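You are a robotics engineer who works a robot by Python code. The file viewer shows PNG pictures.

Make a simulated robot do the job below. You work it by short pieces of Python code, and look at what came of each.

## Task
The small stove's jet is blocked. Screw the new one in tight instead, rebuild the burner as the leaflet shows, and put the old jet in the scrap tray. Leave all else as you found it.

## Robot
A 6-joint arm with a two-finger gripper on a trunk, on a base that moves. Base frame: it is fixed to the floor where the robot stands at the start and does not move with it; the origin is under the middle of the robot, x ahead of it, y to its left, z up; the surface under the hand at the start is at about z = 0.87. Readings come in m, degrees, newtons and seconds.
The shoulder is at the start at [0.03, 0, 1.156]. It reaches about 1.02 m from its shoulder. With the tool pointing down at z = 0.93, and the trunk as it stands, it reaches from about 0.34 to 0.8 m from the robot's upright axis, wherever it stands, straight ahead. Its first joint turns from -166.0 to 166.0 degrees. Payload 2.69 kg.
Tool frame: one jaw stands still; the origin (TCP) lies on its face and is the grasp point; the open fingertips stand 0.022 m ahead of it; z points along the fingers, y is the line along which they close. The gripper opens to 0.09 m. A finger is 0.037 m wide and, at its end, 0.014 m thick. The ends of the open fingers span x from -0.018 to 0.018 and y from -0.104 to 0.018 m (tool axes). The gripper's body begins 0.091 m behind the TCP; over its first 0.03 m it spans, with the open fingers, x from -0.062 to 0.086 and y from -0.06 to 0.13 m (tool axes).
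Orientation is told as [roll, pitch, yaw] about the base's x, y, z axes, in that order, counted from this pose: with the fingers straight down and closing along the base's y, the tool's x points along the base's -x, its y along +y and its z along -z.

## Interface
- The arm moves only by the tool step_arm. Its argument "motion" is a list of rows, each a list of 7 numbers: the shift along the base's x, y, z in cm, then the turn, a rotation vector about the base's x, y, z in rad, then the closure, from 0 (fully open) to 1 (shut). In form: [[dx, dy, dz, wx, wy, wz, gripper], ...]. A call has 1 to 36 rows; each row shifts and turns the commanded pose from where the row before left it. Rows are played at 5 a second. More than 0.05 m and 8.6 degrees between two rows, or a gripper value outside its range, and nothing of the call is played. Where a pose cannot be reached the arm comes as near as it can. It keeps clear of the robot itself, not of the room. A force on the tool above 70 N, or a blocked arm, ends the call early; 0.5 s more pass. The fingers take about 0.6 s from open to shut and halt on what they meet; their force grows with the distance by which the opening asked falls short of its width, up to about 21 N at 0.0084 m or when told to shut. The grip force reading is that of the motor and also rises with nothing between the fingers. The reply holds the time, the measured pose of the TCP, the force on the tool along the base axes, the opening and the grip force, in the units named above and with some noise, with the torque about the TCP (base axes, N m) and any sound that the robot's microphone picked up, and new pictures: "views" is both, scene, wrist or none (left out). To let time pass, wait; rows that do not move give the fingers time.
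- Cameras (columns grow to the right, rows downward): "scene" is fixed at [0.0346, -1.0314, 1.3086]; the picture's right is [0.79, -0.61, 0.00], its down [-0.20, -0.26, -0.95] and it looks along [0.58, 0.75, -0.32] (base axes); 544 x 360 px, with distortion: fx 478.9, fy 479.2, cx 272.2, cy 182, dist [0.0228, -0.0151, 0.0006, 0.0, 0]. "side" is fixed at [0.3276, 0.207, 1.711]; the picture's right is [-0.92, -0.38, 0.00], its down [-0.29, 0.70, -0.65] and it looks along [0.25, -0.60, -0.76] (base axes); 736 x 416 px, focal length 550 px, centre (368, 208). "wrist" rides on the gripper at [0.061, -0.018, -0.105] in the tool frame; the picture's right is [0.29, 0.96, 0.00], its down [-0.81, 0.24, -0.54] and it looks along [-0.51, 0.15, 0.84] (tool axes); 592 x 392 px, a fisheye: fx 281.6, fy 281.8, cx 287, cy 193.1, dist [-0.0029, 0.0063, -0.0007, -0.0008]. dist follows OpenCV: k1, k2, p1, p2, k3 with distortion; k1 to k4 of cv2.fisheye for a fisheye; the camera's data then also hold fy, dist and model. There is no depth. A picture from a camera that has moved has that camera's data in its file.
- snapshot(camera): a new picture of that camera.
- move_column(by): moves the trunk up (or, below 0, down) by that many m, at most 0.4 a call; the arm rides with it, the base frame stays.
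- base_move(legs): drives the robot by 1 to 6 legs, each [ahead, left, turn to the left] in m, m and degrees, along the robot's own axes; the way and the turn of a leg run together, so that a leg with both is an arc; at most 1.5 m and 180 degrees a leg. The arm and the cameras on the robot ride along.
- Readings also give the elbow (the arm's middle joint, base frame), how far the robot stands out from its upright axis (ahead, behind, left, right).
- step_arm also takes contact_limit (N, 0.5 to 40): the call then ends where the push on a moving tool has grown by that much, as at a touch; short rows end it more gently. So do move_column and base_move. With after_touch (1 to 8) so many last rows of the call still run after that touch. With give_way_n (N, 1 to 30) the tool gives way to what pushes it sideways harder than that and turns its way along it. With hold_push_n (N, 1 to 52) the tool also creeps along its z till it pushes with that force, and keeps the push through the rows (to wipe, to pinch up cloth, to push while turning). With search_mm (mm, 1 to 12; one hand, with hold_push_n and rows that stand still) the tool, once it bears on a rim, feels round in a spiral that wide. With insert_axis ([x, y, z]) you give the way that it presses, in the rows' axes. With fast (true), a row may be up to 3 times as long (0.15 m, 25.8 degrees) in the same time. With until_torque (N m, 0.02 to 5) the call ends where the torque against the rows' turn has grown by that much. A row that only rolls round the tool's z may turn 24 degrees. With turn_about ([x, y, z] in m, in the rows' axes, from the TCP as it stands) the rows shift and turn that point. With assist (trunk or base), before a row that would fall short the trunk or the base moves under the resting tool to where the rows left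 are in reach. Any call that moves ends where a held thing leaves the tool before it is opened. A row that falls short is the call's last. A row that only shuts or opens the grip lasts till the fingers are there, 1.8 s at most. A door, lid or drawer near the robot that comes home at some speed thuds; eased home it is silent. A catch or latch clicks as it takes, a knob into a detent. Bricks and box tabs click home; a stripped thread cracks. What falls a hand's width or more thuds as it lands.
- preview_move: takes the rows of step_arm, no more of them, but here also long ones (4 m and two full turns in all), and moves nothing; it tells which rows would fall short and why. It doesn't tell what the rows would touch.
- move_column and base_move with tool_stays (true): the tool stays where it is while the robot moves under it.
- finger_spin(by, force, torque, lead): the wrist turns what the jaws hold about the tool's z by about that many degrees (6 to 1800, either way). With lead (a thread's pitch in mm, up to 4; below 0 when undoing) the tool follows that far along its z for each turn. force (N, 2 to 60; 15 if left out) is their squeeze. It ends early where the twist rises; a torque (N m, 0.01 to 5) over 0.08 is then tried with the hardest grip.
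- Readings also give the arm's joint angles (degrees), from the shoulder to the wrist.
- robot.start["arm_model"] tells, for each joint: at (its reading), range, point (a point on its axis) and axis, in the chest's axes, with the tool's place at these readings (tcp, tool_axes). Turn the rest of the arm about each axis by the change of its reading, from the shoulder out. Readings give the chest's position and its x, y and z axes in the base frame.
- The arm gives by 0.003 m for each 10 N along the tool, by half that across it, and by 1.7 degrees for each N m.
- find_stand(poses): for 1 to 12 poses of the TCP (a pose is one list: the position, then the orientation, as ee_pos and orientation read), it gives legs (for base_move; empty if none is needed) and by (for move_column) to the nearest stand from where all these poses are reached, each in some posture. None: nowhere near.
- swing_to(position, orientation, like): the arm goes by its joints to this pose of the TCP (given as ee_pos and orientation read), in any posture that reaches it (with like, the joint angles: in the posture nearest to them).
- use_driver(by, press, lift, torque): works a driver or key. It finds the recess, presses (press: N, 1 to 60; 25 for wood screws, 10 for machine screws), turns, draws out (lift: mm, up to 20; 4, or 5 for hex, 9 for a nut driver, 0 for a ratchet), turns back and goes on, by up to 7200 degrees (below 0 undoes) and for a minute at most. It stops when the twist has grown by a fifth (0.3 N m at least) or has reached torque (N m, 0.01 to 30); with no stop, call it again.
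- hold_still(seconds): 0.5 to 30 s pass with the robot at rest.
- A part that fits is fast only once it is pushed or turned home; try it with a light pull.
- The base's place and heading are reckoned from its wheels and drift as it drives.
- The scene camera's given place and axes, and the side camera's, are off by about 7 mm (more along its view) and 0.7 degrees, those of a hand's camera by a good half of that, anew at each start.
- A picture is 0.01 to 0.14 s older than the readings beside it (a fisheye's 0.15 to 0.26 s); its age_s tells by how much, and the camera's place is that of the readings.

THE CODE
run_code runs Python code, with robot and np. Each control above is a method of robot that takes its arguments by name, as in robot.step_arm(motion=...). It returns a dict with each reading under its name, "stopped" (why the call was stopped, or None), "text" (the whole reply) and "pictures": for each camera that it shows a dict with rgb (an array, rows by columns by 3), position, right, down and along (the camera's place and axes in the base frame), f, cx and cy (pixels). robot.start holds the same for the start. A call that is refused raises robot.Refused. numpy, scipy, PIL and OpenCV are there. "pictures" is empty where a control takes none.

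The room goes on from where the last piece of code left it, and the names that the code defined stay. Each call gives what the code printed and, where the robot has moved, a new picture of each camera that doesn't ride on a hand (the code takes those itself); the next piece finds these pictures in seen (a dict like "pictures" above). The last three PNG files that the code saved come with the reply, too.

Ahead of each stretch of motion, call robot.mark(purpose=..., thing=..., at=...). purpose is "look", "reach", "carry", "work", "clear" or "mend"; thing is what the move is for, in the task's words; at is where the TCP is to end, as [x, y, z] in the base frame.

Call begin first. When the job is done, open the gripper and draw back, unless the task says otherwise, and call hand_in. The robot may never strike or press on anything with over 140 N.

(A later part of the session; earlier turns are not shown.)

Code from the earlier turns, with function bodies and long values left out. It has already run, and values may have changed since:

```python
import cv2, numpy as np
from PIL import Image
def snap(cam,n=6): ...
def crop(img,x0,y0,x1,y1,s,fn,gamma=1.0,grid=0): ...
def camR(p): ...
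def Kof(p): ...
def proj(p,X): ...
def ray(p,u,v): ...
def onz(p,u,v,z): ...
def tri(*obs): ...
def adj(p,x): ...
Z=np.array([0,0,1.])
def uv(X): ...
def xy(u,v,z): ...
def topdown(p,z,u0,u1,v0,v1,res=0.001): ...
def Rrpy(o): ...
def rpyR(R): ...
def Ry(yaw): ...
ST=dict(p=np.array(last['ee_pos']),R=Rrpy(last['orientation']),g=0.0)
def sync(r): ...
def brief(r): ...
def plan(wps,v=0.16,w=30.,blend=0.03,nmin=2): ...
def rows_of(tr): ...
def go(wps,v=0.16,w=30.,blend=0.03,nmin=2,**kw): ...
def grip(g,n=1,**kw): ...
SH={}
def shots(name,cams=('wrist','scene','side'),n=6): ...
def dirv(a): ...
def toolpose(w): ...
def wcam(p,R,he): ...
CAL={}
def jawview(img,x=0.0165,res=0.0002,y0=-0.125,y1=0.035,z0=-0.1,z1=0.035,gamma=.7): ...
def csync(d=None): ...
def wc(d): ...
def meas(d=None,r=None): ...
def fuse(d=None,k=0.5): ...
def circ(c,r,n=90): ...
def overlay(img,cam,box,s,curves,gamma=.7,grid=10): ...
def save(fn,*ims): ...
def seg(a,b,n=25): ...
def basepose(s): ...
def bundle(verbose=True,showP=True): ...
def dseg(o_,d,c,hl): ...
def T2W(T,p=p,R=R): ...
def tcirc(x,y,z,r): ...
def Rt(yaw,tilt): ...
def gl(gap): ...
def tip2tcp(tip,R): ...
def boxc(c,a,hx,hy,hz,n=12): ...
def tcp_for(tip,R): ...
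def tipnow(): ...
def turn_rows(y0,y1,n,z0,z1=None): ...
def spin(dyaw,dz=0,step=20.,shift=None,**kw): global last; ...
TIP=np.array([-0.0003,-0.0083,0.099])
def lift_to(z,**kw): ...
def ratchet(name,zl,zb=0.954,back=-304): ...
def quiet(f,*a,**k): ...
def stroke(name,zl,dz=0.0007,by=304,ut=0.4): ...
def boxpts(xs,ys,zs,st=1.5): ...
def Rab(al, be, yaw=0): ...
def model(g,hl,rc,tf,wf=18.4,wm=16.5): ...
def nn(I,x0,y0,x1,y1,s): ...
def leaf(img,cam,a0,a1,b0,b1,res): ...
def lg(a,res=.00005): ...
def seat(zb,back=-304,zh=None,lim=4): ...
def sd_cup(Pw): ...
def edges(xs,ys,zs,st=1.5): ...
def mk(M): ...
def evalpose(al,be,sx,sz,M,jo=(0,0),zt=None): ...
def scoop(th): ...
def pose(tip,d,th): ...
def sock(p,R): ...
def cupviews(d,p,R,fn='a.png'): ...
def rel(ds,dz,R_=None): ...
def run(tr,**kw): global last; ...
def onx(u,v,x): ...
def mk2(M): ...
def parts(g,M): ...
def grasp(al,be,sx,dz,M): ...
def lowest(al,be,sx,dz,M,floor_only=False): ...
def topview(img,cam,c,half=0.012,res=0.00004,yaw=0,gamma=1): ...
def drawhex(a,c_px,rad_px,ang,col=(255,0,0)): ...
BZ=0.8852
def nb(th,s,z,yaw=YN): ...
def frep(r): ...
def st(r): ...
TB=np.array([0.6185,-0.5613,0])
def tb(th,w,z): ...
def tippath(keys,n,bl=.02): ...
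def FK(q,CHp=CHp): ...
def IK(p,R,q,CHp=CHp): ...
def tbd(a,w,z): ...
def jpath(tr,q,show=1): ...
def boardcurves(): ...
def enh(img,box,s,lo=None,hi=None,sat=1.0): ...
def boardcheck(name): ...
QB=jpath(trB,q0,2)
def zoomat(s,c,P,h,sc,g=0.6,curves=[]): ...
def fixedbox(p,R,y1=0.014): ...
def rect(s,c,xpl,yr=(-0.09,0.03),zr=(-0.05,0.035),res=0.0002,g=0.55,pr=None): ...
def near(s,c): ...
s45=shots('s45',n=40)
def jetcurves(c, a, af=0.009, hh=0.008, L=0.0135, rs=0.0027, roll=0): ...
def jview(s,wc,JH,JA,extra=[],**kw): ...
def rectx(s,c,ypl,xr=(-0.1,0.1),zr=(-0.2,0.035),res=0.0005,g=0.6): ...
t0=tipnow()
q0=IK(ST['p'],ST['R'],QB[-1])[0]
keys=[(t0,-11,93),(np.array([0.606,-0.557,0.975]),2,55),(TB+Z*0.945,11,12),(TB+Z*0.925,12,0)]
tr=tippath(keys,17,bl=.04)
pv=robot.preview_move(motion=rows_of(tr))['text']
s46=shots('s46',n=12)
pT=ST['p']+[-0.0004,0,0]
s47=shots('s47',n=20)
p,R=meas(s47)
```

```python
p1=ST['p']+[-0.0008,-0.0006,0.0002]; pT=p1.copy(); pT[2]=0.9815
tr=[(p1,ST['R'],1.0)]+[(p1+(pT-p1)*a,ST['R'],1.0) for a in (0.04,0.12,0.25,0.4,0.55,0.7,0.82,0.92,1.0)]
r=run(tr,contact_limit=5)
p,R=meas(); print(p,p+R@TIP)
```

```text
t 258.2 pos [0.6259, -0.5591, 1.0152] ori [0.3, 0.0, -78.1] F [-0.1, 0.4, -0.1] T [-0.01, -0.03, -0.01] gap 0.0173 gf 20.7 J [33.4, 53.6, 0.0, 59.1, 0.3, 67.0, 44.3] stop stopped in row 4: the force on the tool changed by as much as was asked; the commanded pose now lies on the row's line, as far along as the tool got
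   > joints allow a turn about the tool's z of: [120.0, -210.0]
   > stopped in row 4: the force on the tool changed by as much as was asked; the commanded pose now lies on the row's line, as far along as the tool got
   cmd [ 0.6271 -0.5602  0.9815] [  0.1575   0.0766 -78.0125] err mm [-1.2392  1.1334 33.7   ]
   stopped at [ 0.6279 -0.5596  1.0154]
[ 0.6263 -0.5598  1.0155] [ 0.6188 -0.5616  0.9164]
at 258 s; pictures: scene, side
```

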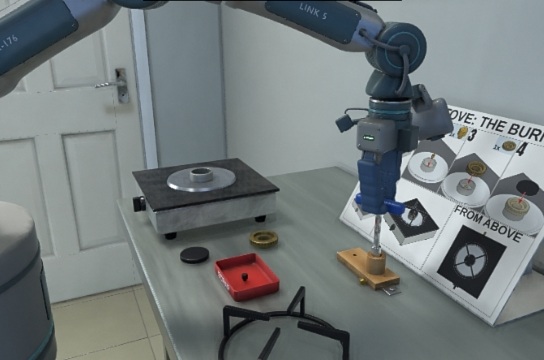

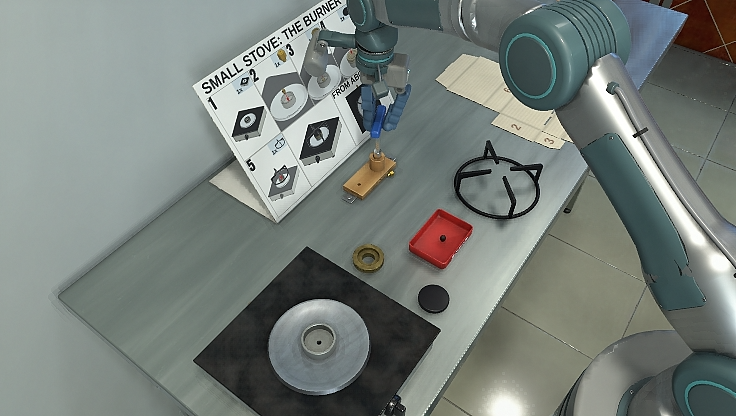

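```python
s48=shots('s48',n=20)
save('c.png',enh(s48['scene']['rgb'],(362,238,390,266),26,30,210,1.5),enh(s48['side']['rgb'],(362,140,390,168),26,30,210,1.5))
r=robot.step_arm(motion=[[0,0,0,0,0,0,1.0]]*3,hold_push_n=6,search_mm=3); last=r; print(r['text'])
p,R=meas(); print(p,rpyR(R),p+R@TIP)
```

```text
t: 267.2
ee_pos: [0.625, -0.5634, 0.9848]
orientation: [0.5, 0.1, -78.1]
wrist_force: [-0.6, 0.1, 1.0]
mean force: [-0.01, 0.23, 3.39]
wrist_torque: [0.06, 0.0, 0.0]
finger_gap: 0.0173
finger_force: 21.0
joint angles: [33.7, 55.6, 0.0, 60.1, 0.6, 63.8, 43.8]
elbow: [0.3262, -0.3619, 1.3509]
joints allow a turn about the tool's z of: [120.0, -210.0]
the tool went since the first touch: [-0.0001, -0.0034, -0.031]
trunk travel left (down, up): [-0.225, 0.315]
robot x, y, heading: [-0.0012, -0.1664, -0.3]
stands out: [0.775, 0.27, 0.27, 0.454]
chest position: [0.0028, -0.1666, 1.1564]
chest axes: [[1.0, -0.0054, -0.0036], [0.0055, 1.0, 0.0021], [0.0036, -0.0021, 1.0]]
stopped in row 3: it sank and bears again, or is held from two sides; the commanded pose is now the measured one
[ 0.626  -0.5636  0.985 ] [  0.5917   0.1679 -78.0677] [ 0.6189 -0.5651  0.886 ]
at 267 s; pictures: scene, side, c.png
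```

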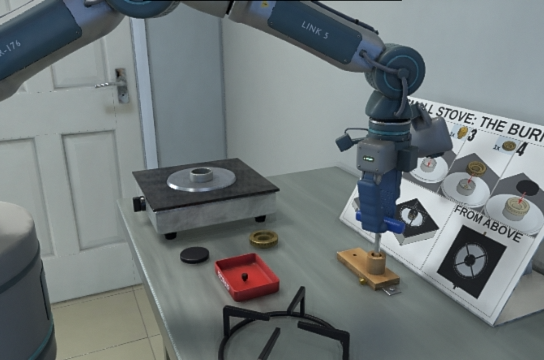

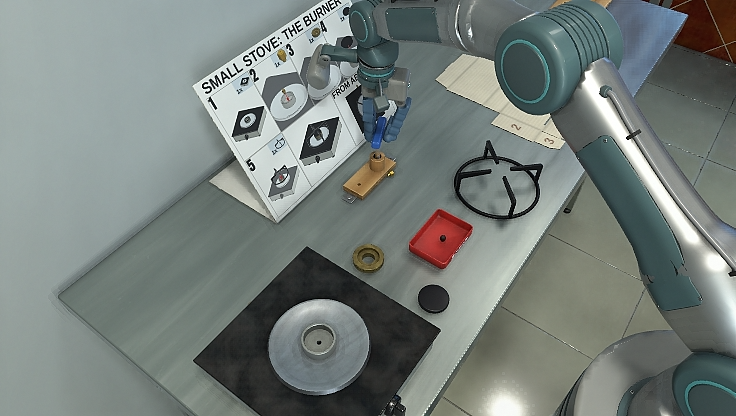

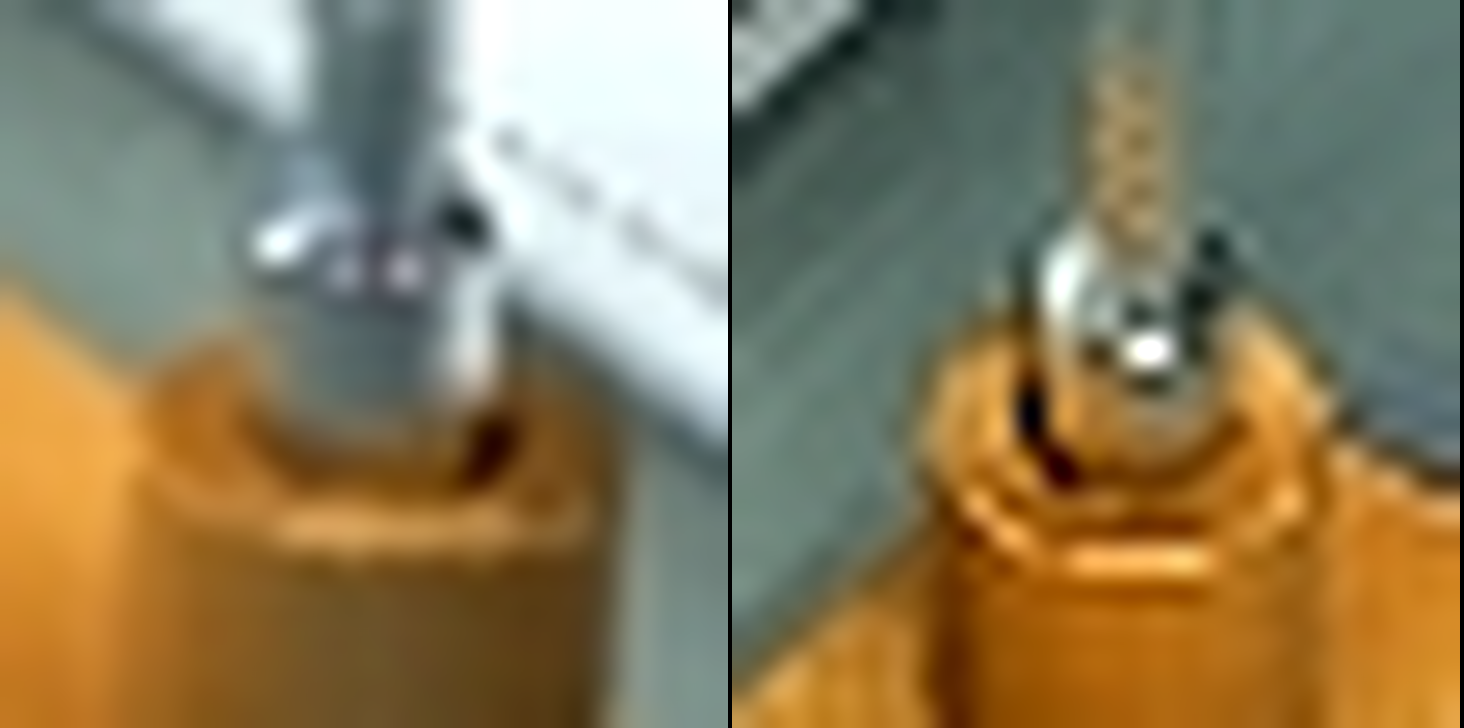

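```python
s49=shots('s49',n=16); fuse(s49,1.0); p,R=ST['p'],ST['R']
vert=[seg(TB+Z*.9162,TB+Z*.99)]
save('a.png',zoomat('s49','scene',TB+Z*.945,32,11,0.7,sock(p,R)[2:]+vert),zoomat('s49','side',TB+Z*.945,32,11,0.7,sock(p,R)[2:]+vert))
save('b.png',zoomat('s0','scene',TB+Z*.945,32,11,0.7,vert),zoomat('s0','side',TB+Z*.945,32,11,0.7,vert))
save('c.png',crop(s49['wrist']['rgb'],170,40,400,300,3,None,0.6,20),crop(SH['s21']['wrist']['rgb'],170,40,400,300,3,None,0.6,20))
```

```text
meas [ 0.626  -0.5636  0.985 ] [  0.5917   0.1679 -78.0677] diff mm [ -1.9035  -3.9477 -30.403 ]
at 267 s; pictures: a.png, b.png, c.png
```

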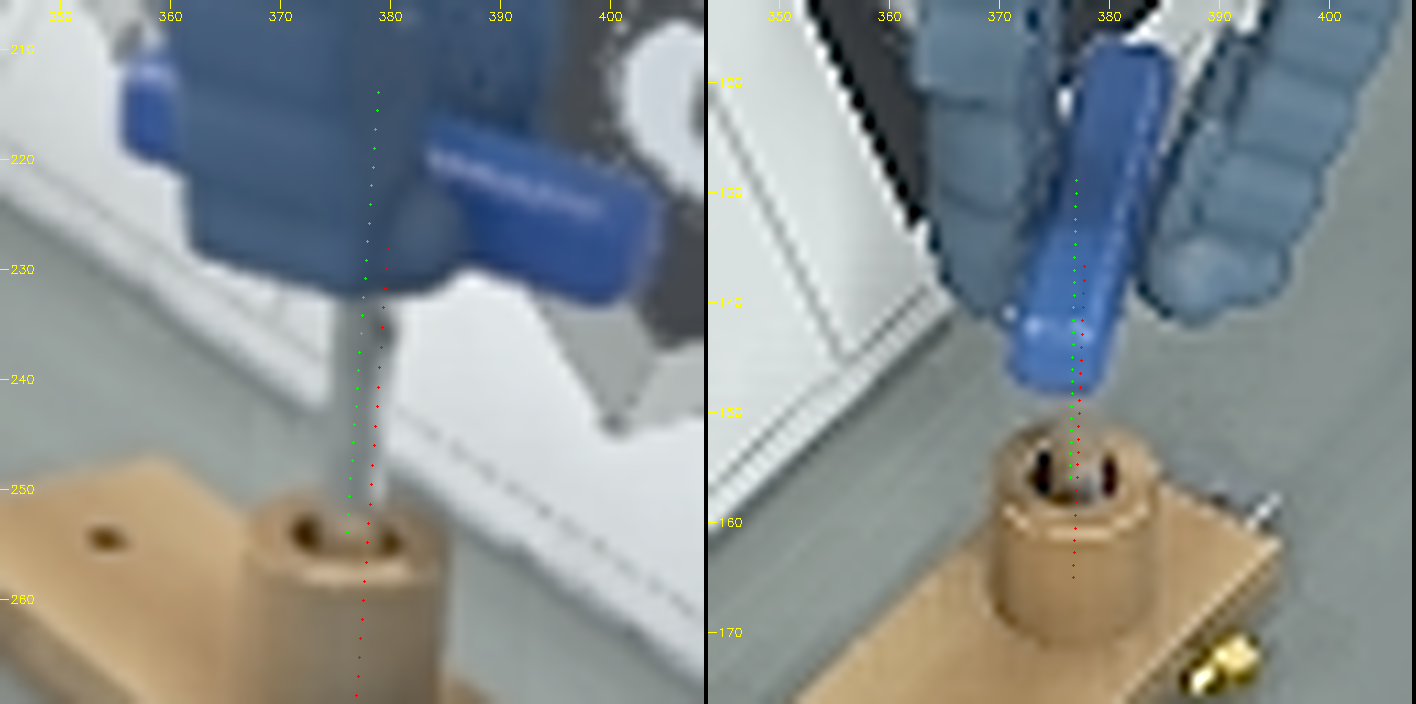

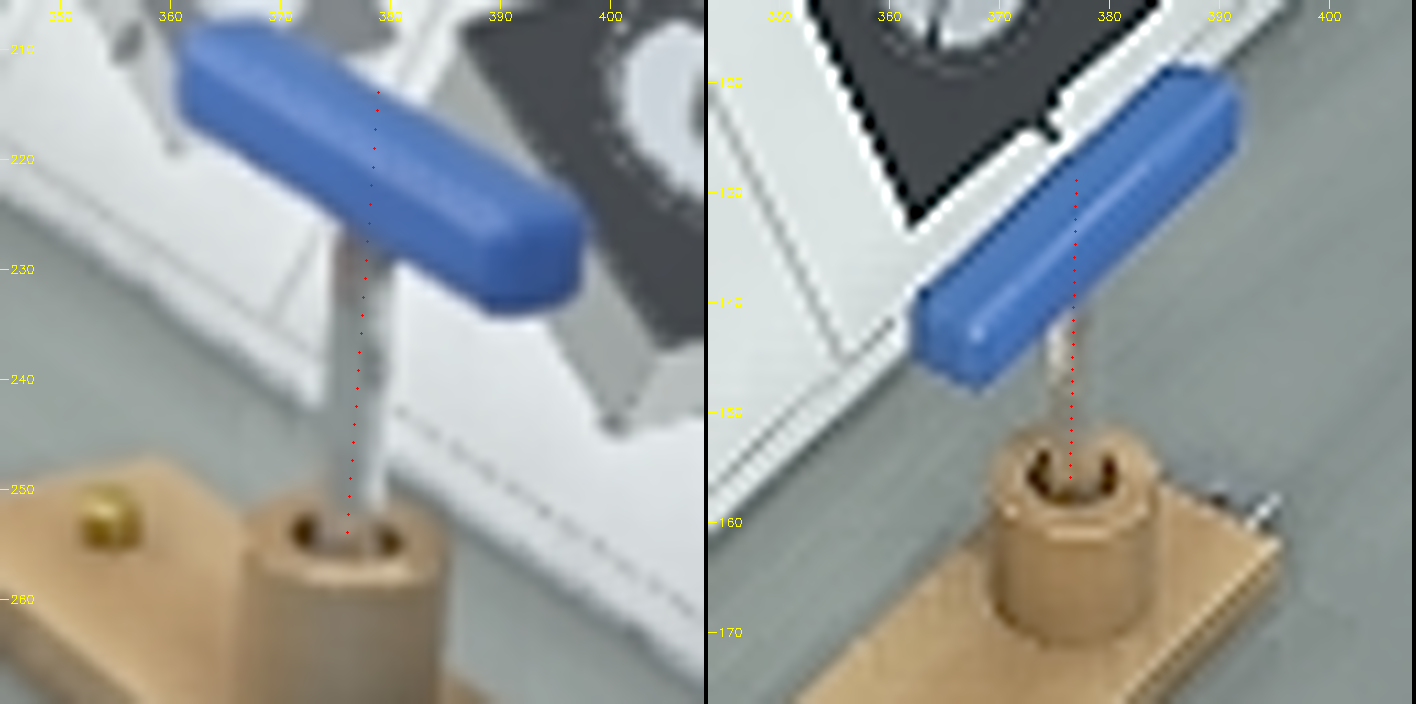

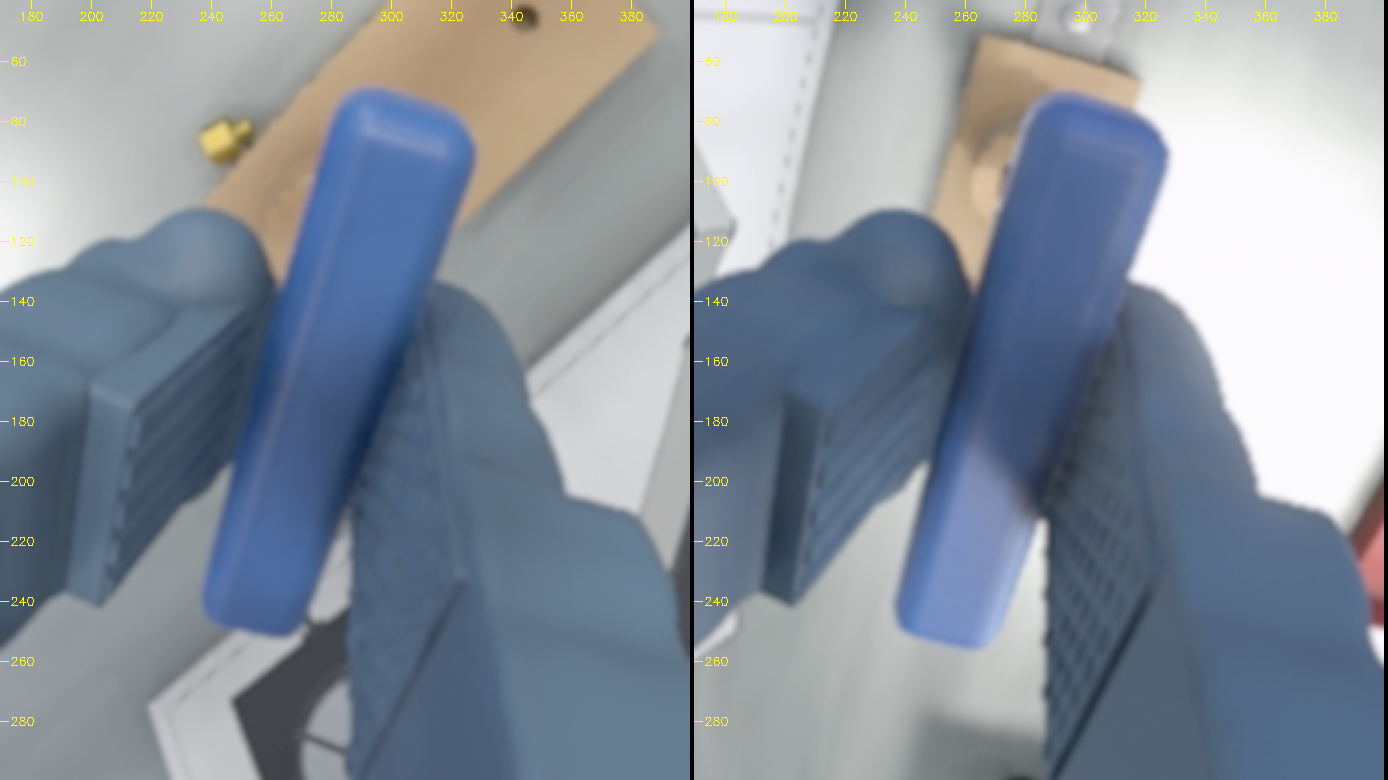

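```python
TZ=0.8727
EDGE=np.array([0,0,0.022])
def epose(u,v,h,yaw,phi,gap,z0=TZ):
    R=Rt(yaw,phi); return xy(u,v,z0+h)-R@EDGE,R,gl(gap)
def edgenow(p=None,R=None):
    p=ST['p'] if p is None else p; R=ST['R'] if R is None else R
    return uv(p+R@EDGE)
y_=ST['R'][:,1]; p0=ST['p'].copy(); R0=ST['R'].copy()
DR2=(p0.copy(),R0.copy())
robot.mark(purpose='clear',thing='socket driver',at=[float(x) for x in p0+y_*.004+Z*.035])
tr=[(p0,R0,gl(0.012)),(p0+y_*.0005,R0,gl(0.018)),(p0+y_*.002,R0,gl(0.024)),(p0+y_*.004,R0,gl(0.032)),(p0+y_*.004+Z*.004,R0,gl(0.034)),(p0+y_*.004+Z*.016,R0,gl(0.034)),(p0+y_*.004+Z*.030,R0,gl(0.034)),(p0+y_*.003+Z*.038,R0,gl(0.034))]
r=run(tr)
wps=[epose(0.705,-0.397,0.132,-58,5,0.03),epose(0.672,-0.395,0.105,-25,13,0.022),epose(0.678,-0.394,0.05,-13.7,16,0.016),epose(0.685,-0.394,0.020,-13.7,16,0.016)]
tr=plan(wps,0.13,32,0.02)
pv=robot.preview_move(motion=rows_of(tr))['text']; print(pv)
assert 'every row is in reach' in pv
robot.mark(purpose='mend',thing='fallen new jet: reach it with the fingertips',at=[float(x) for x in tr[-1][0]])
r=run(tr)
s50=shots('s50',n=20); fuse(s50,0.6); print('edge',edgenow())
p,R=ST['p'],ST['R']; wc=wcam(p,R,CAL['he'])
JH=xy(0.7008,-0.4113,0.8775); JA=dirv(76.3-17)
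bc=[np.vstack([seg(xy(.7085,-.434,z),xy(.7085,-.314,z)) for z in (BZ,TZ)])]
save('a.png',overlay(s50['wrist']['rgb'],wc,(190,100,370,280),5,jetcurves(JH,JA,hh=.0083,L=.0133)+bc+fixedbox(p,R,0.018),0.6,20))
save('b.png',zoomat('s50','scene',JH+Z*.025,45,9,0.6,fixedbox(p,R,0.018)),zoomat('s50','side',JH+Z*.025,45,9,0.6,fixedbox(p,R,0.018)))
```

```text
t 269.3 pos [0.6275, -0.5631, 1.0212] ori [0.6, 0.0, -78.1] F [-0.1, -0.4, 0.4] T [0.04, -0.01, 0.02] gap 0.0341 gf 0.1 J [33.5, 53.7, 0.0, 58.0, 0.6, 67.6, 44.1] stop None
   > joints allow a turn about the tool's z of: [120.0, -210.0]
   cmd [ 0.629  -0.563   1.0231] [0. 0. 0.] err mm [-1.4645 -0.1344 -1.8754]
every row is in reach
t 274.5 pos [0.5667, -0.5434, 0.9135] ori [16.4, 0.0, -91.6] F [1.4, -0.4, -0.1] T [0.01, 0.02, 0.0] gap 0.0158 gf 0.1 J [38.5, 47.2, 0.0, 92.1, 21.0, 28.8, 35.4] stop None
   > joints allow a turn about the tool's z of: [130.0, -210.0]
   cmd [ 0.5659 -0.5449  0.9138] [  3.3995 -15.6439 -14.2143] err mm [ 0.7841  1.4924 -0.2839]
   meas [ 0.567  -0.5434  0.9136] [ 12.6662 -10.0426 -53.6363] diff mm [ 1.1     1.4507 -0.2066]
edge [ 0.6855 -0.3931  0.8926]
at 274 s; pictures: scene, side, a.png, b.png
```

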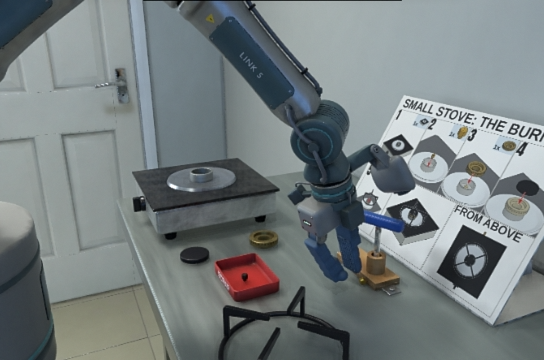

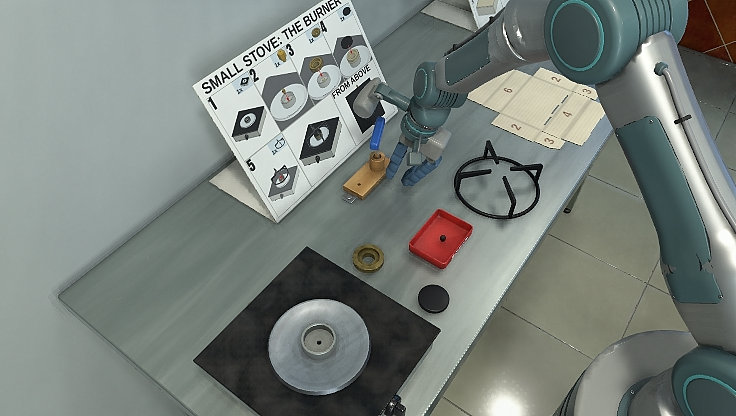

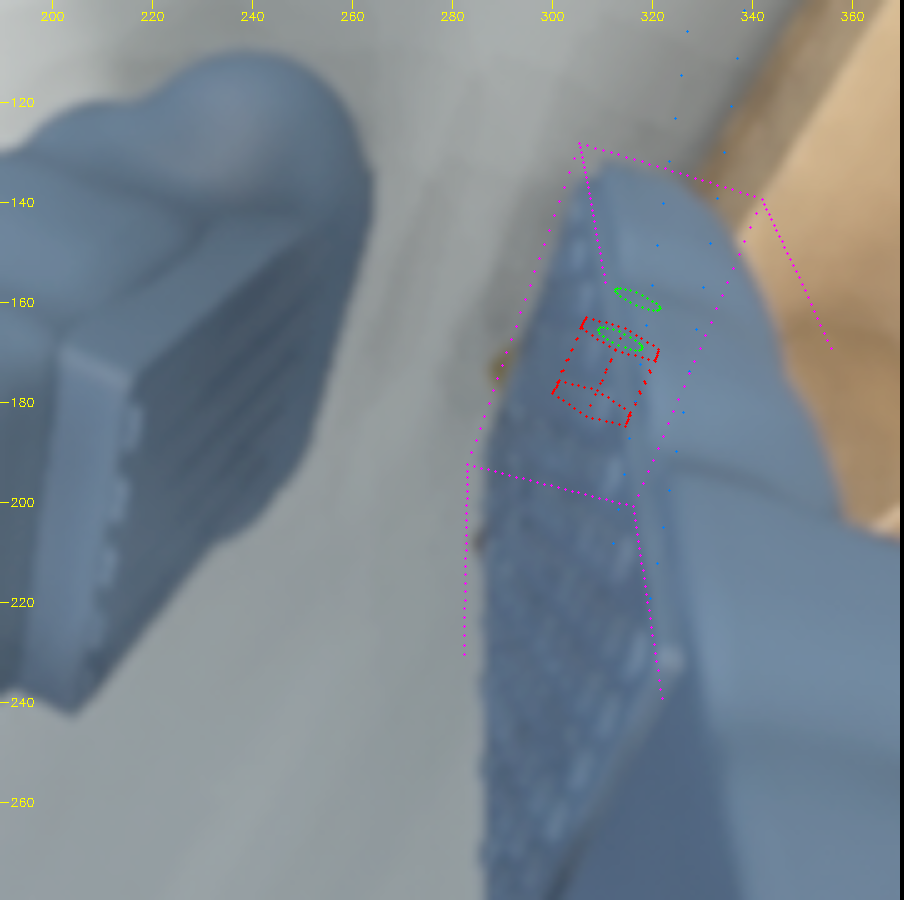

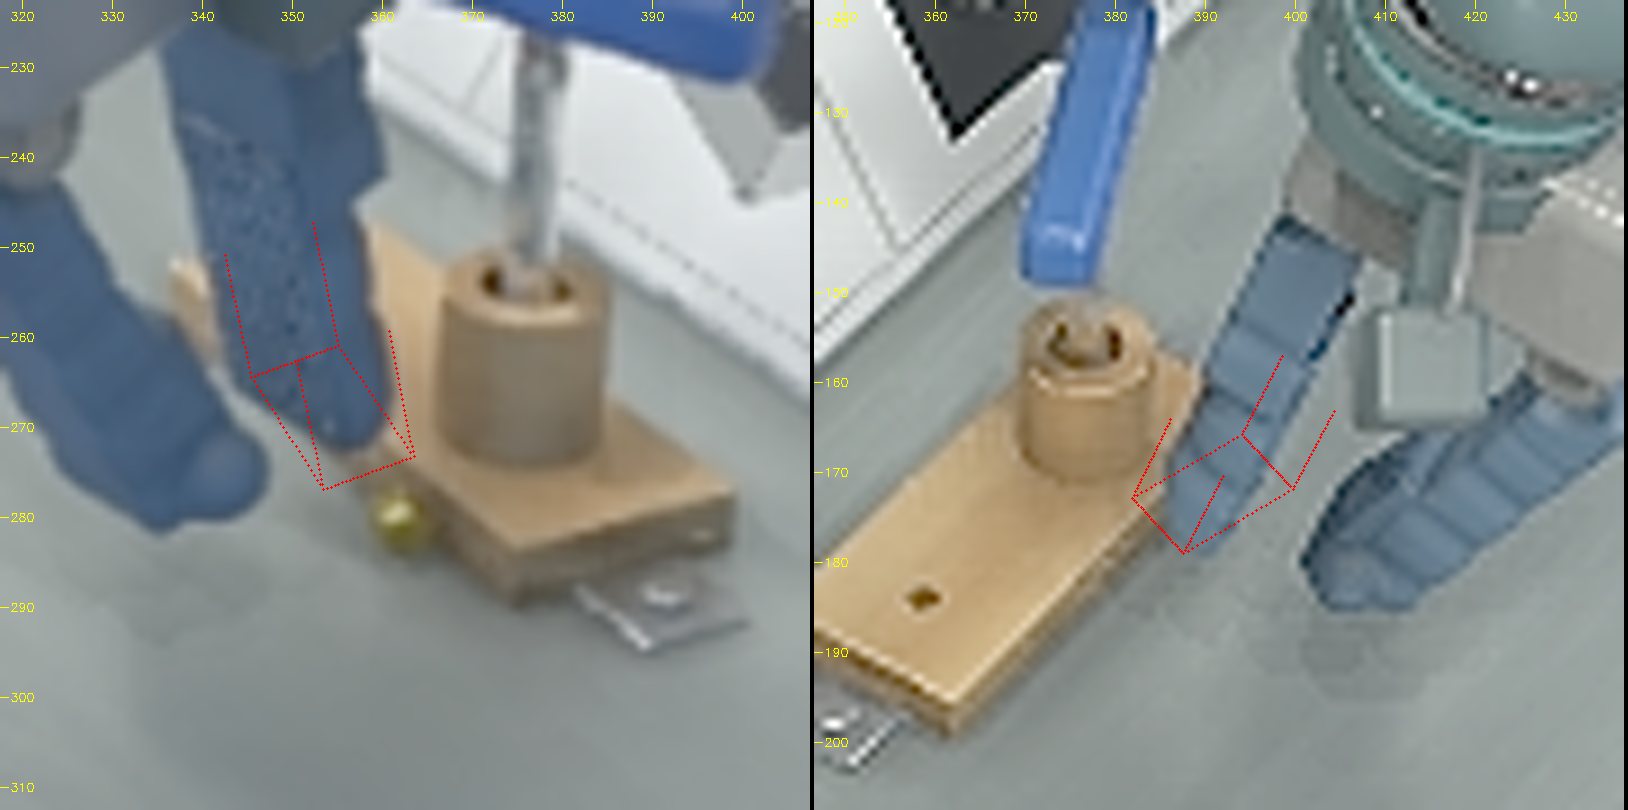

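```python
R0=np.diag([-1.,1.,-1.])
ST['R']=tr[-1][1].copy(); ST['p']=tr[-1][0].copy(); print(rpyR(ST['R']))
fuse(s50,0.6); print('edge',edgenow())
p,R=ST['p'],ST['R']; wc=wcam(p,R,CAL['he'])
save('a.png',overlay(s50['wrist']['rgb'],wc,(190,60,400,280),4,jetcurves(JH,JA,hh=.0083,L=.0133)+bc+fixedbox(p,R,0.018),0.6,20))
save('b.png',zoomat('s50','scene',JH+Z*.025,45,9,0.6,fixedbox(p,R,0.018)),zoomat('s50','side',JH+Z*.025,45,9,0.6,fixedbox(p,R,0.018)))
Image.fromarray(s50['wrist']['rgb']).resize((1184,784),Image.BICUBIC).save('c.png')
```

```text
[ 16.5917   0.1679 -91.7677]
   meas [ 0.567  -0.5434  0.9136] [ 16.4274   0.0193 -91.5518] diff mm [ 1.1     1.4507 -0.2066]
edge [ 0.6854 -0.393   0.8926]
at 274 s; pictures: a.png, b.png, c.png
```

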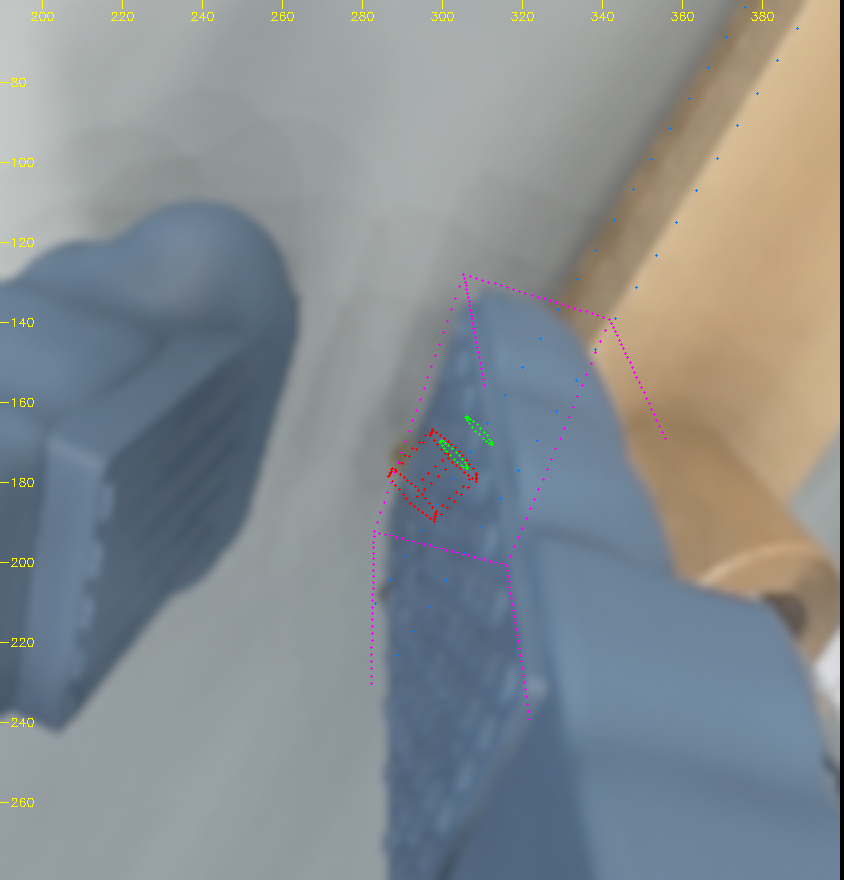

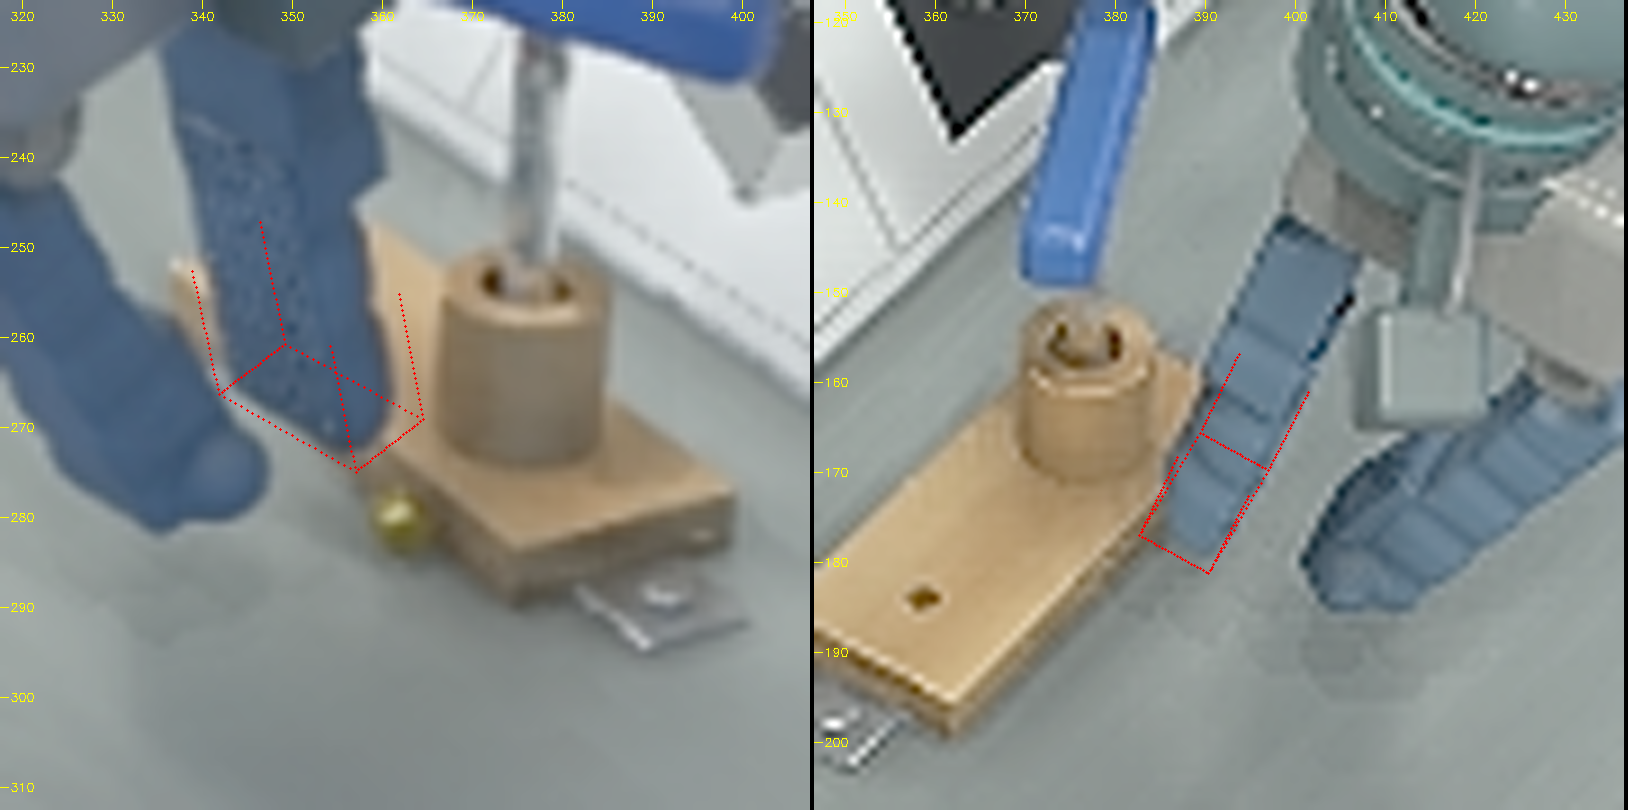

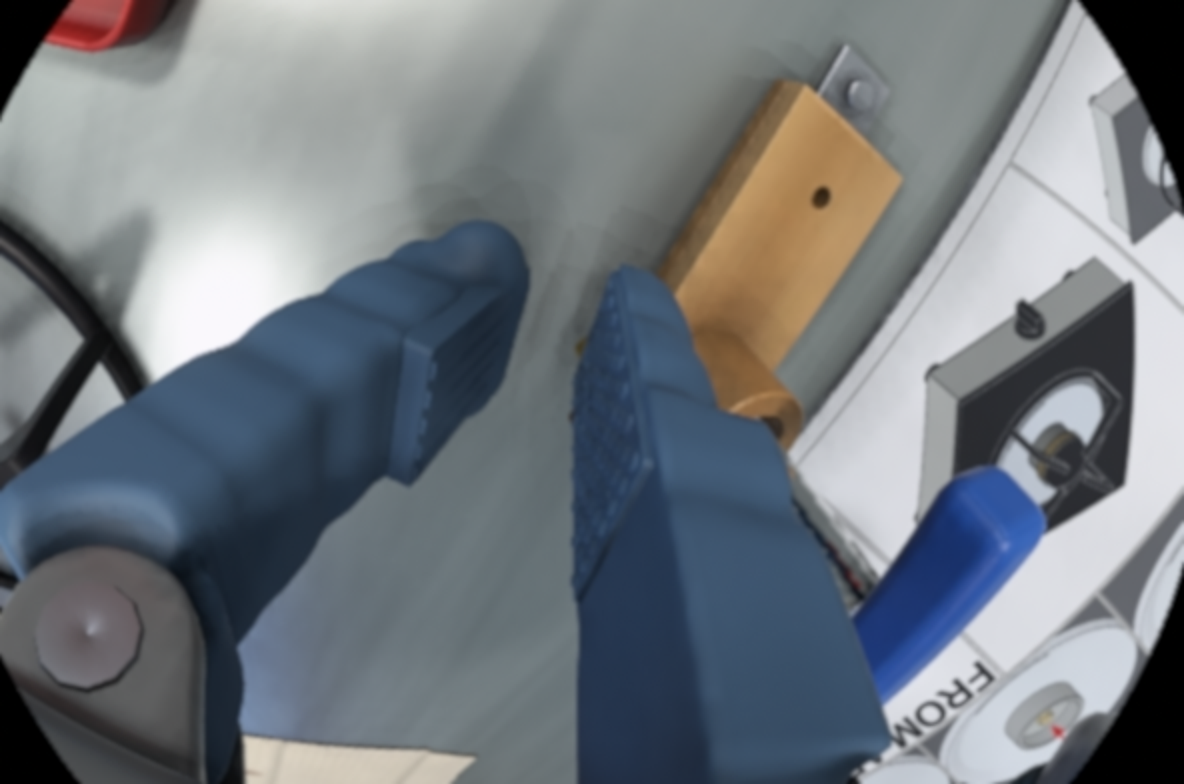

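```python
wps=[epose(0.683,-0.393,0.021,-52,16,0.016),epose(0.685,-0.393,0.018,-13.7,16,0.016)]
tr=plan(wps,0.13,40,0.02)
pv=robot.preview_move(motion=rows_of(tr))['text']; print(pv); assert 'every row is in reach' in pv
robot.mark(purpose='mend',thing='fallen new jet: turn the fingers to it',at=[float(x) for x in tr[-1][0]])
r=run(tr)
def echeck(name,k=0.6,box=(200,110,360,270)):
    s=shots(name,n=20); fuse(s,k); print('edge',edgenow())
    p,R=ST['p'],ST['R']; wc=wcam(p,R,CAL['he'])
    save('a.png',overlay(s['wrist']['rgb'],wc,box,5,jetcurves(JH,JA,hh=.0083,L=.0133)+bc+fixedbox(p,R,0.018),0.6,20),crop(s['wrist']['rgb'],*box,5,None,0.5,20))
    save('b.png',zoomat(name,'scene',JH+Z*.012,32,12,0.6,fixedbox(p,R,0.018)),zoomat(name,'side',JH+Z*.012,32,12,0.6,fixedbox(p,R,0.018)))
    return s
s51=echeck('s51')
```

```text
every row is in reach
t 277.5 pos [0.5706, -0.5481, 0.9114] ori [16.1, 0.0, -13.9] F [0.9, -0.5, 0.6] T [0.0, 0.03, 0.02] gap 0.0158 gf 0.2 J [40.2, 57.8, 0.0, 69.5, 16.4, 60.8, -35.7] stop None
   > joints allow a turn about the tool's z of: [200.0, -130.0]
   cmd [ 0.571  -0.5499  0.9118] [ 16.    0.  -13.7] err mm [-0.3976  1.8444 -0.4478]
   meas [ 0.5708 -0.5491  0.9114] [ 16.0455  -0.0073 -13.914 ] diff mm [-0.2067  0.8884 -0.4362]
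edge [ 0.6848 -0.3925  0.8904]
at 278 s; pictures: scene, side, a.png, b.png
```

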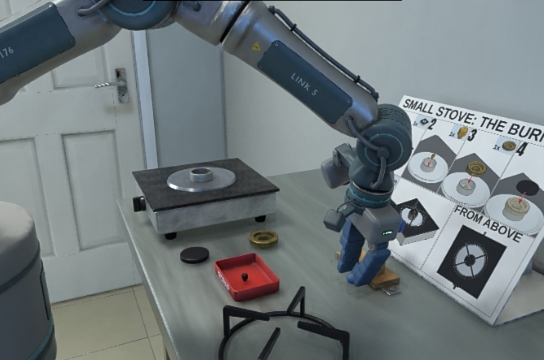

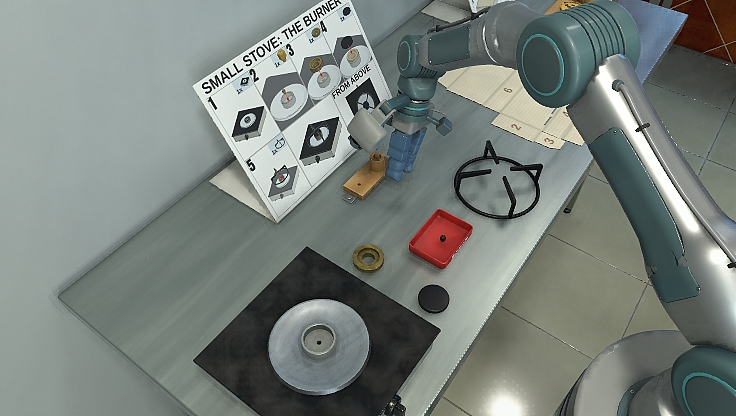

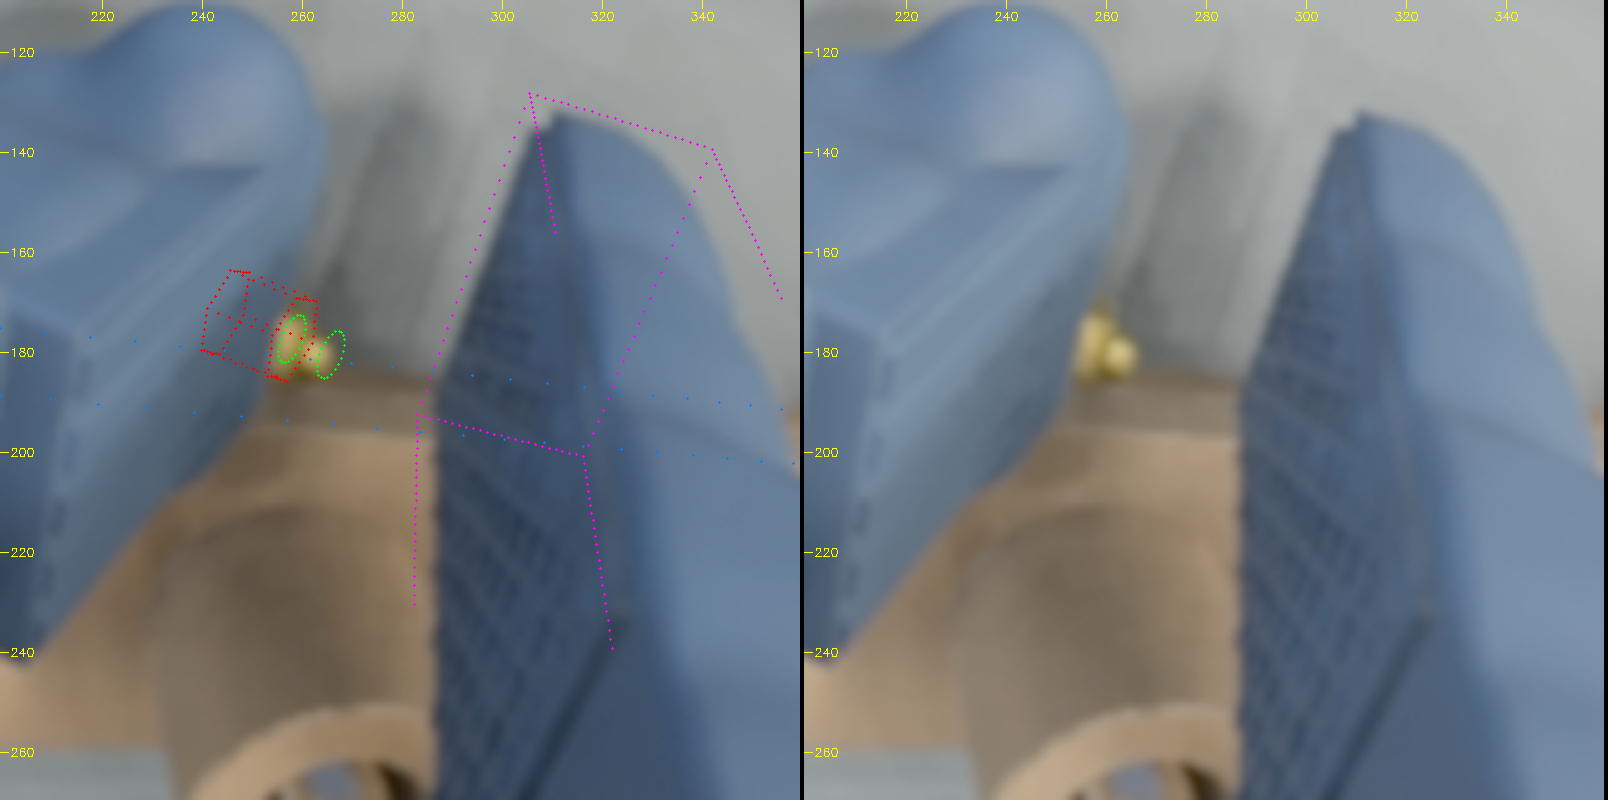

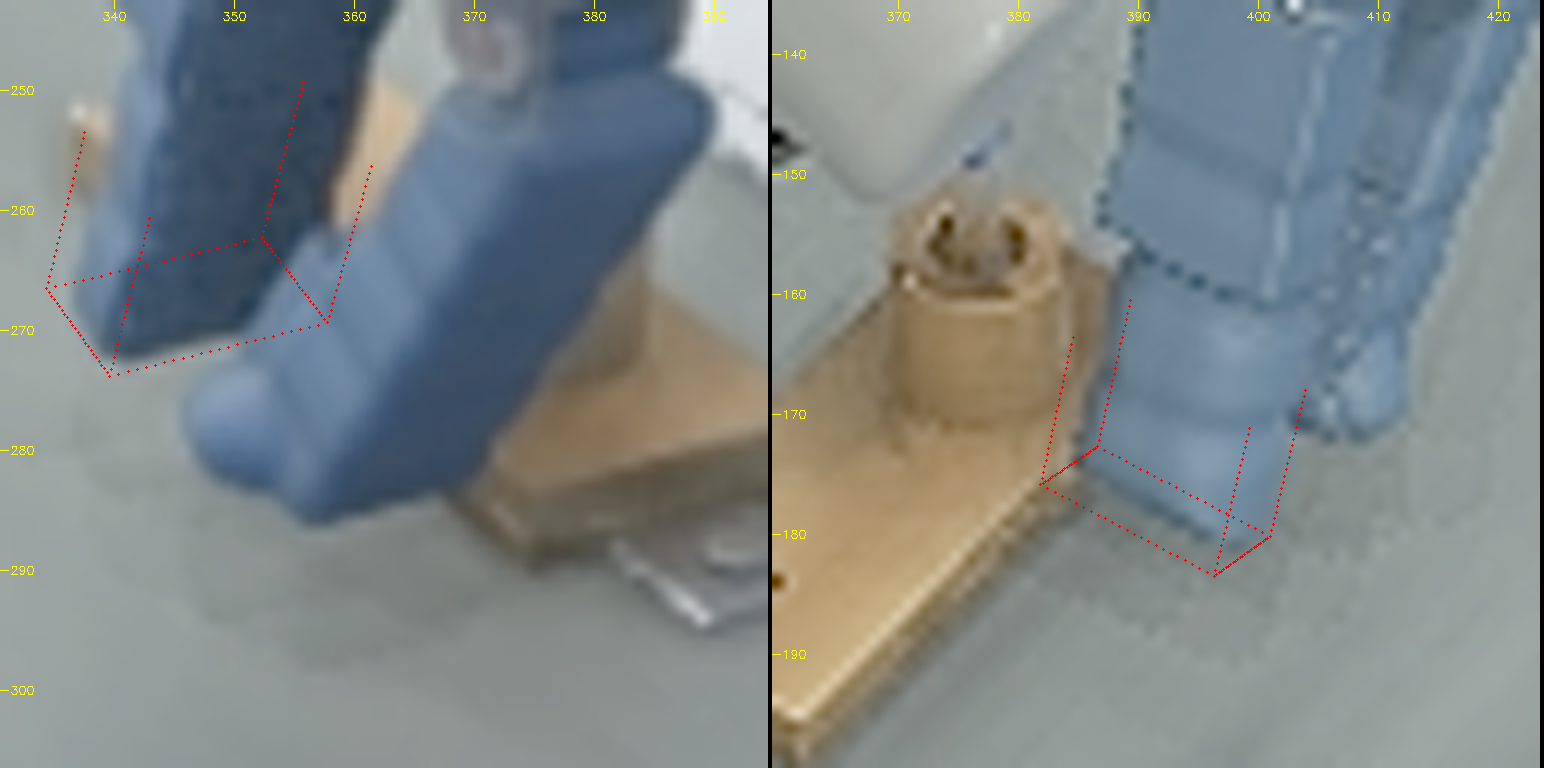

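```python
wps=[epose(0.6882,-0.3942,0.0145,-13.7,16,0.016),epose(0.6882,-0.3942,-0.002,-13.7,16,0.016)]
tr=plan(wps,0.014,40,0.002)
robot.mark(purpose='mend',thing='fallen new jet: fingertips down round it',at=[float(x) for x in tr[-1][0]])
r=run(tr,contact_limit=3)
if r['stopped']:
    p,R=meas(); ST['p'][:2]=tr[-1][0][:2]; ST['p'][2]=p[2]
s52=echeck('s52',0.4)
```

```text
t 279.8 pos [0.5727, -0.5514, 0.8986] ori [16.1, -0.1, -13.8] F [0.0, 0.1, 0.3] T [-0.02, 0.01, -0.02] gap 0.0158 gf 0.0 J [40.3, 59.5, 0.0, 68.1, 16.6, 60.5, -36.1] stop stopped in row 9: the force on the tool changed by as much as was asked; the commanded pose now lies on the row's line, as far along as the tool got
   > joints allow a turn about the tool's z of: [200.0, -130.0]
   > stopped in row 9: the force on the tool changed by as much as was asked; the commanded pose now lies on the row's line, as far along as the tool got
   cmd [ 0.5738 -0.5519  0.8918] [ 16.    0.  -13.7] err mm [-1.1223  0.4682  6.7522]
   stopped at [ 0.5728 -0.551   0.8986]
   meas [ 0.5734 -0.5518  0.8987] [ 16.1341  -0.1104 -13.732 ] diff mm [-0.4337  0.0975 -0.    ]
edge [ 0.688  -0.3942  0.8776]
at 280 s; pictures: scene, side, a.png, b.png
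```

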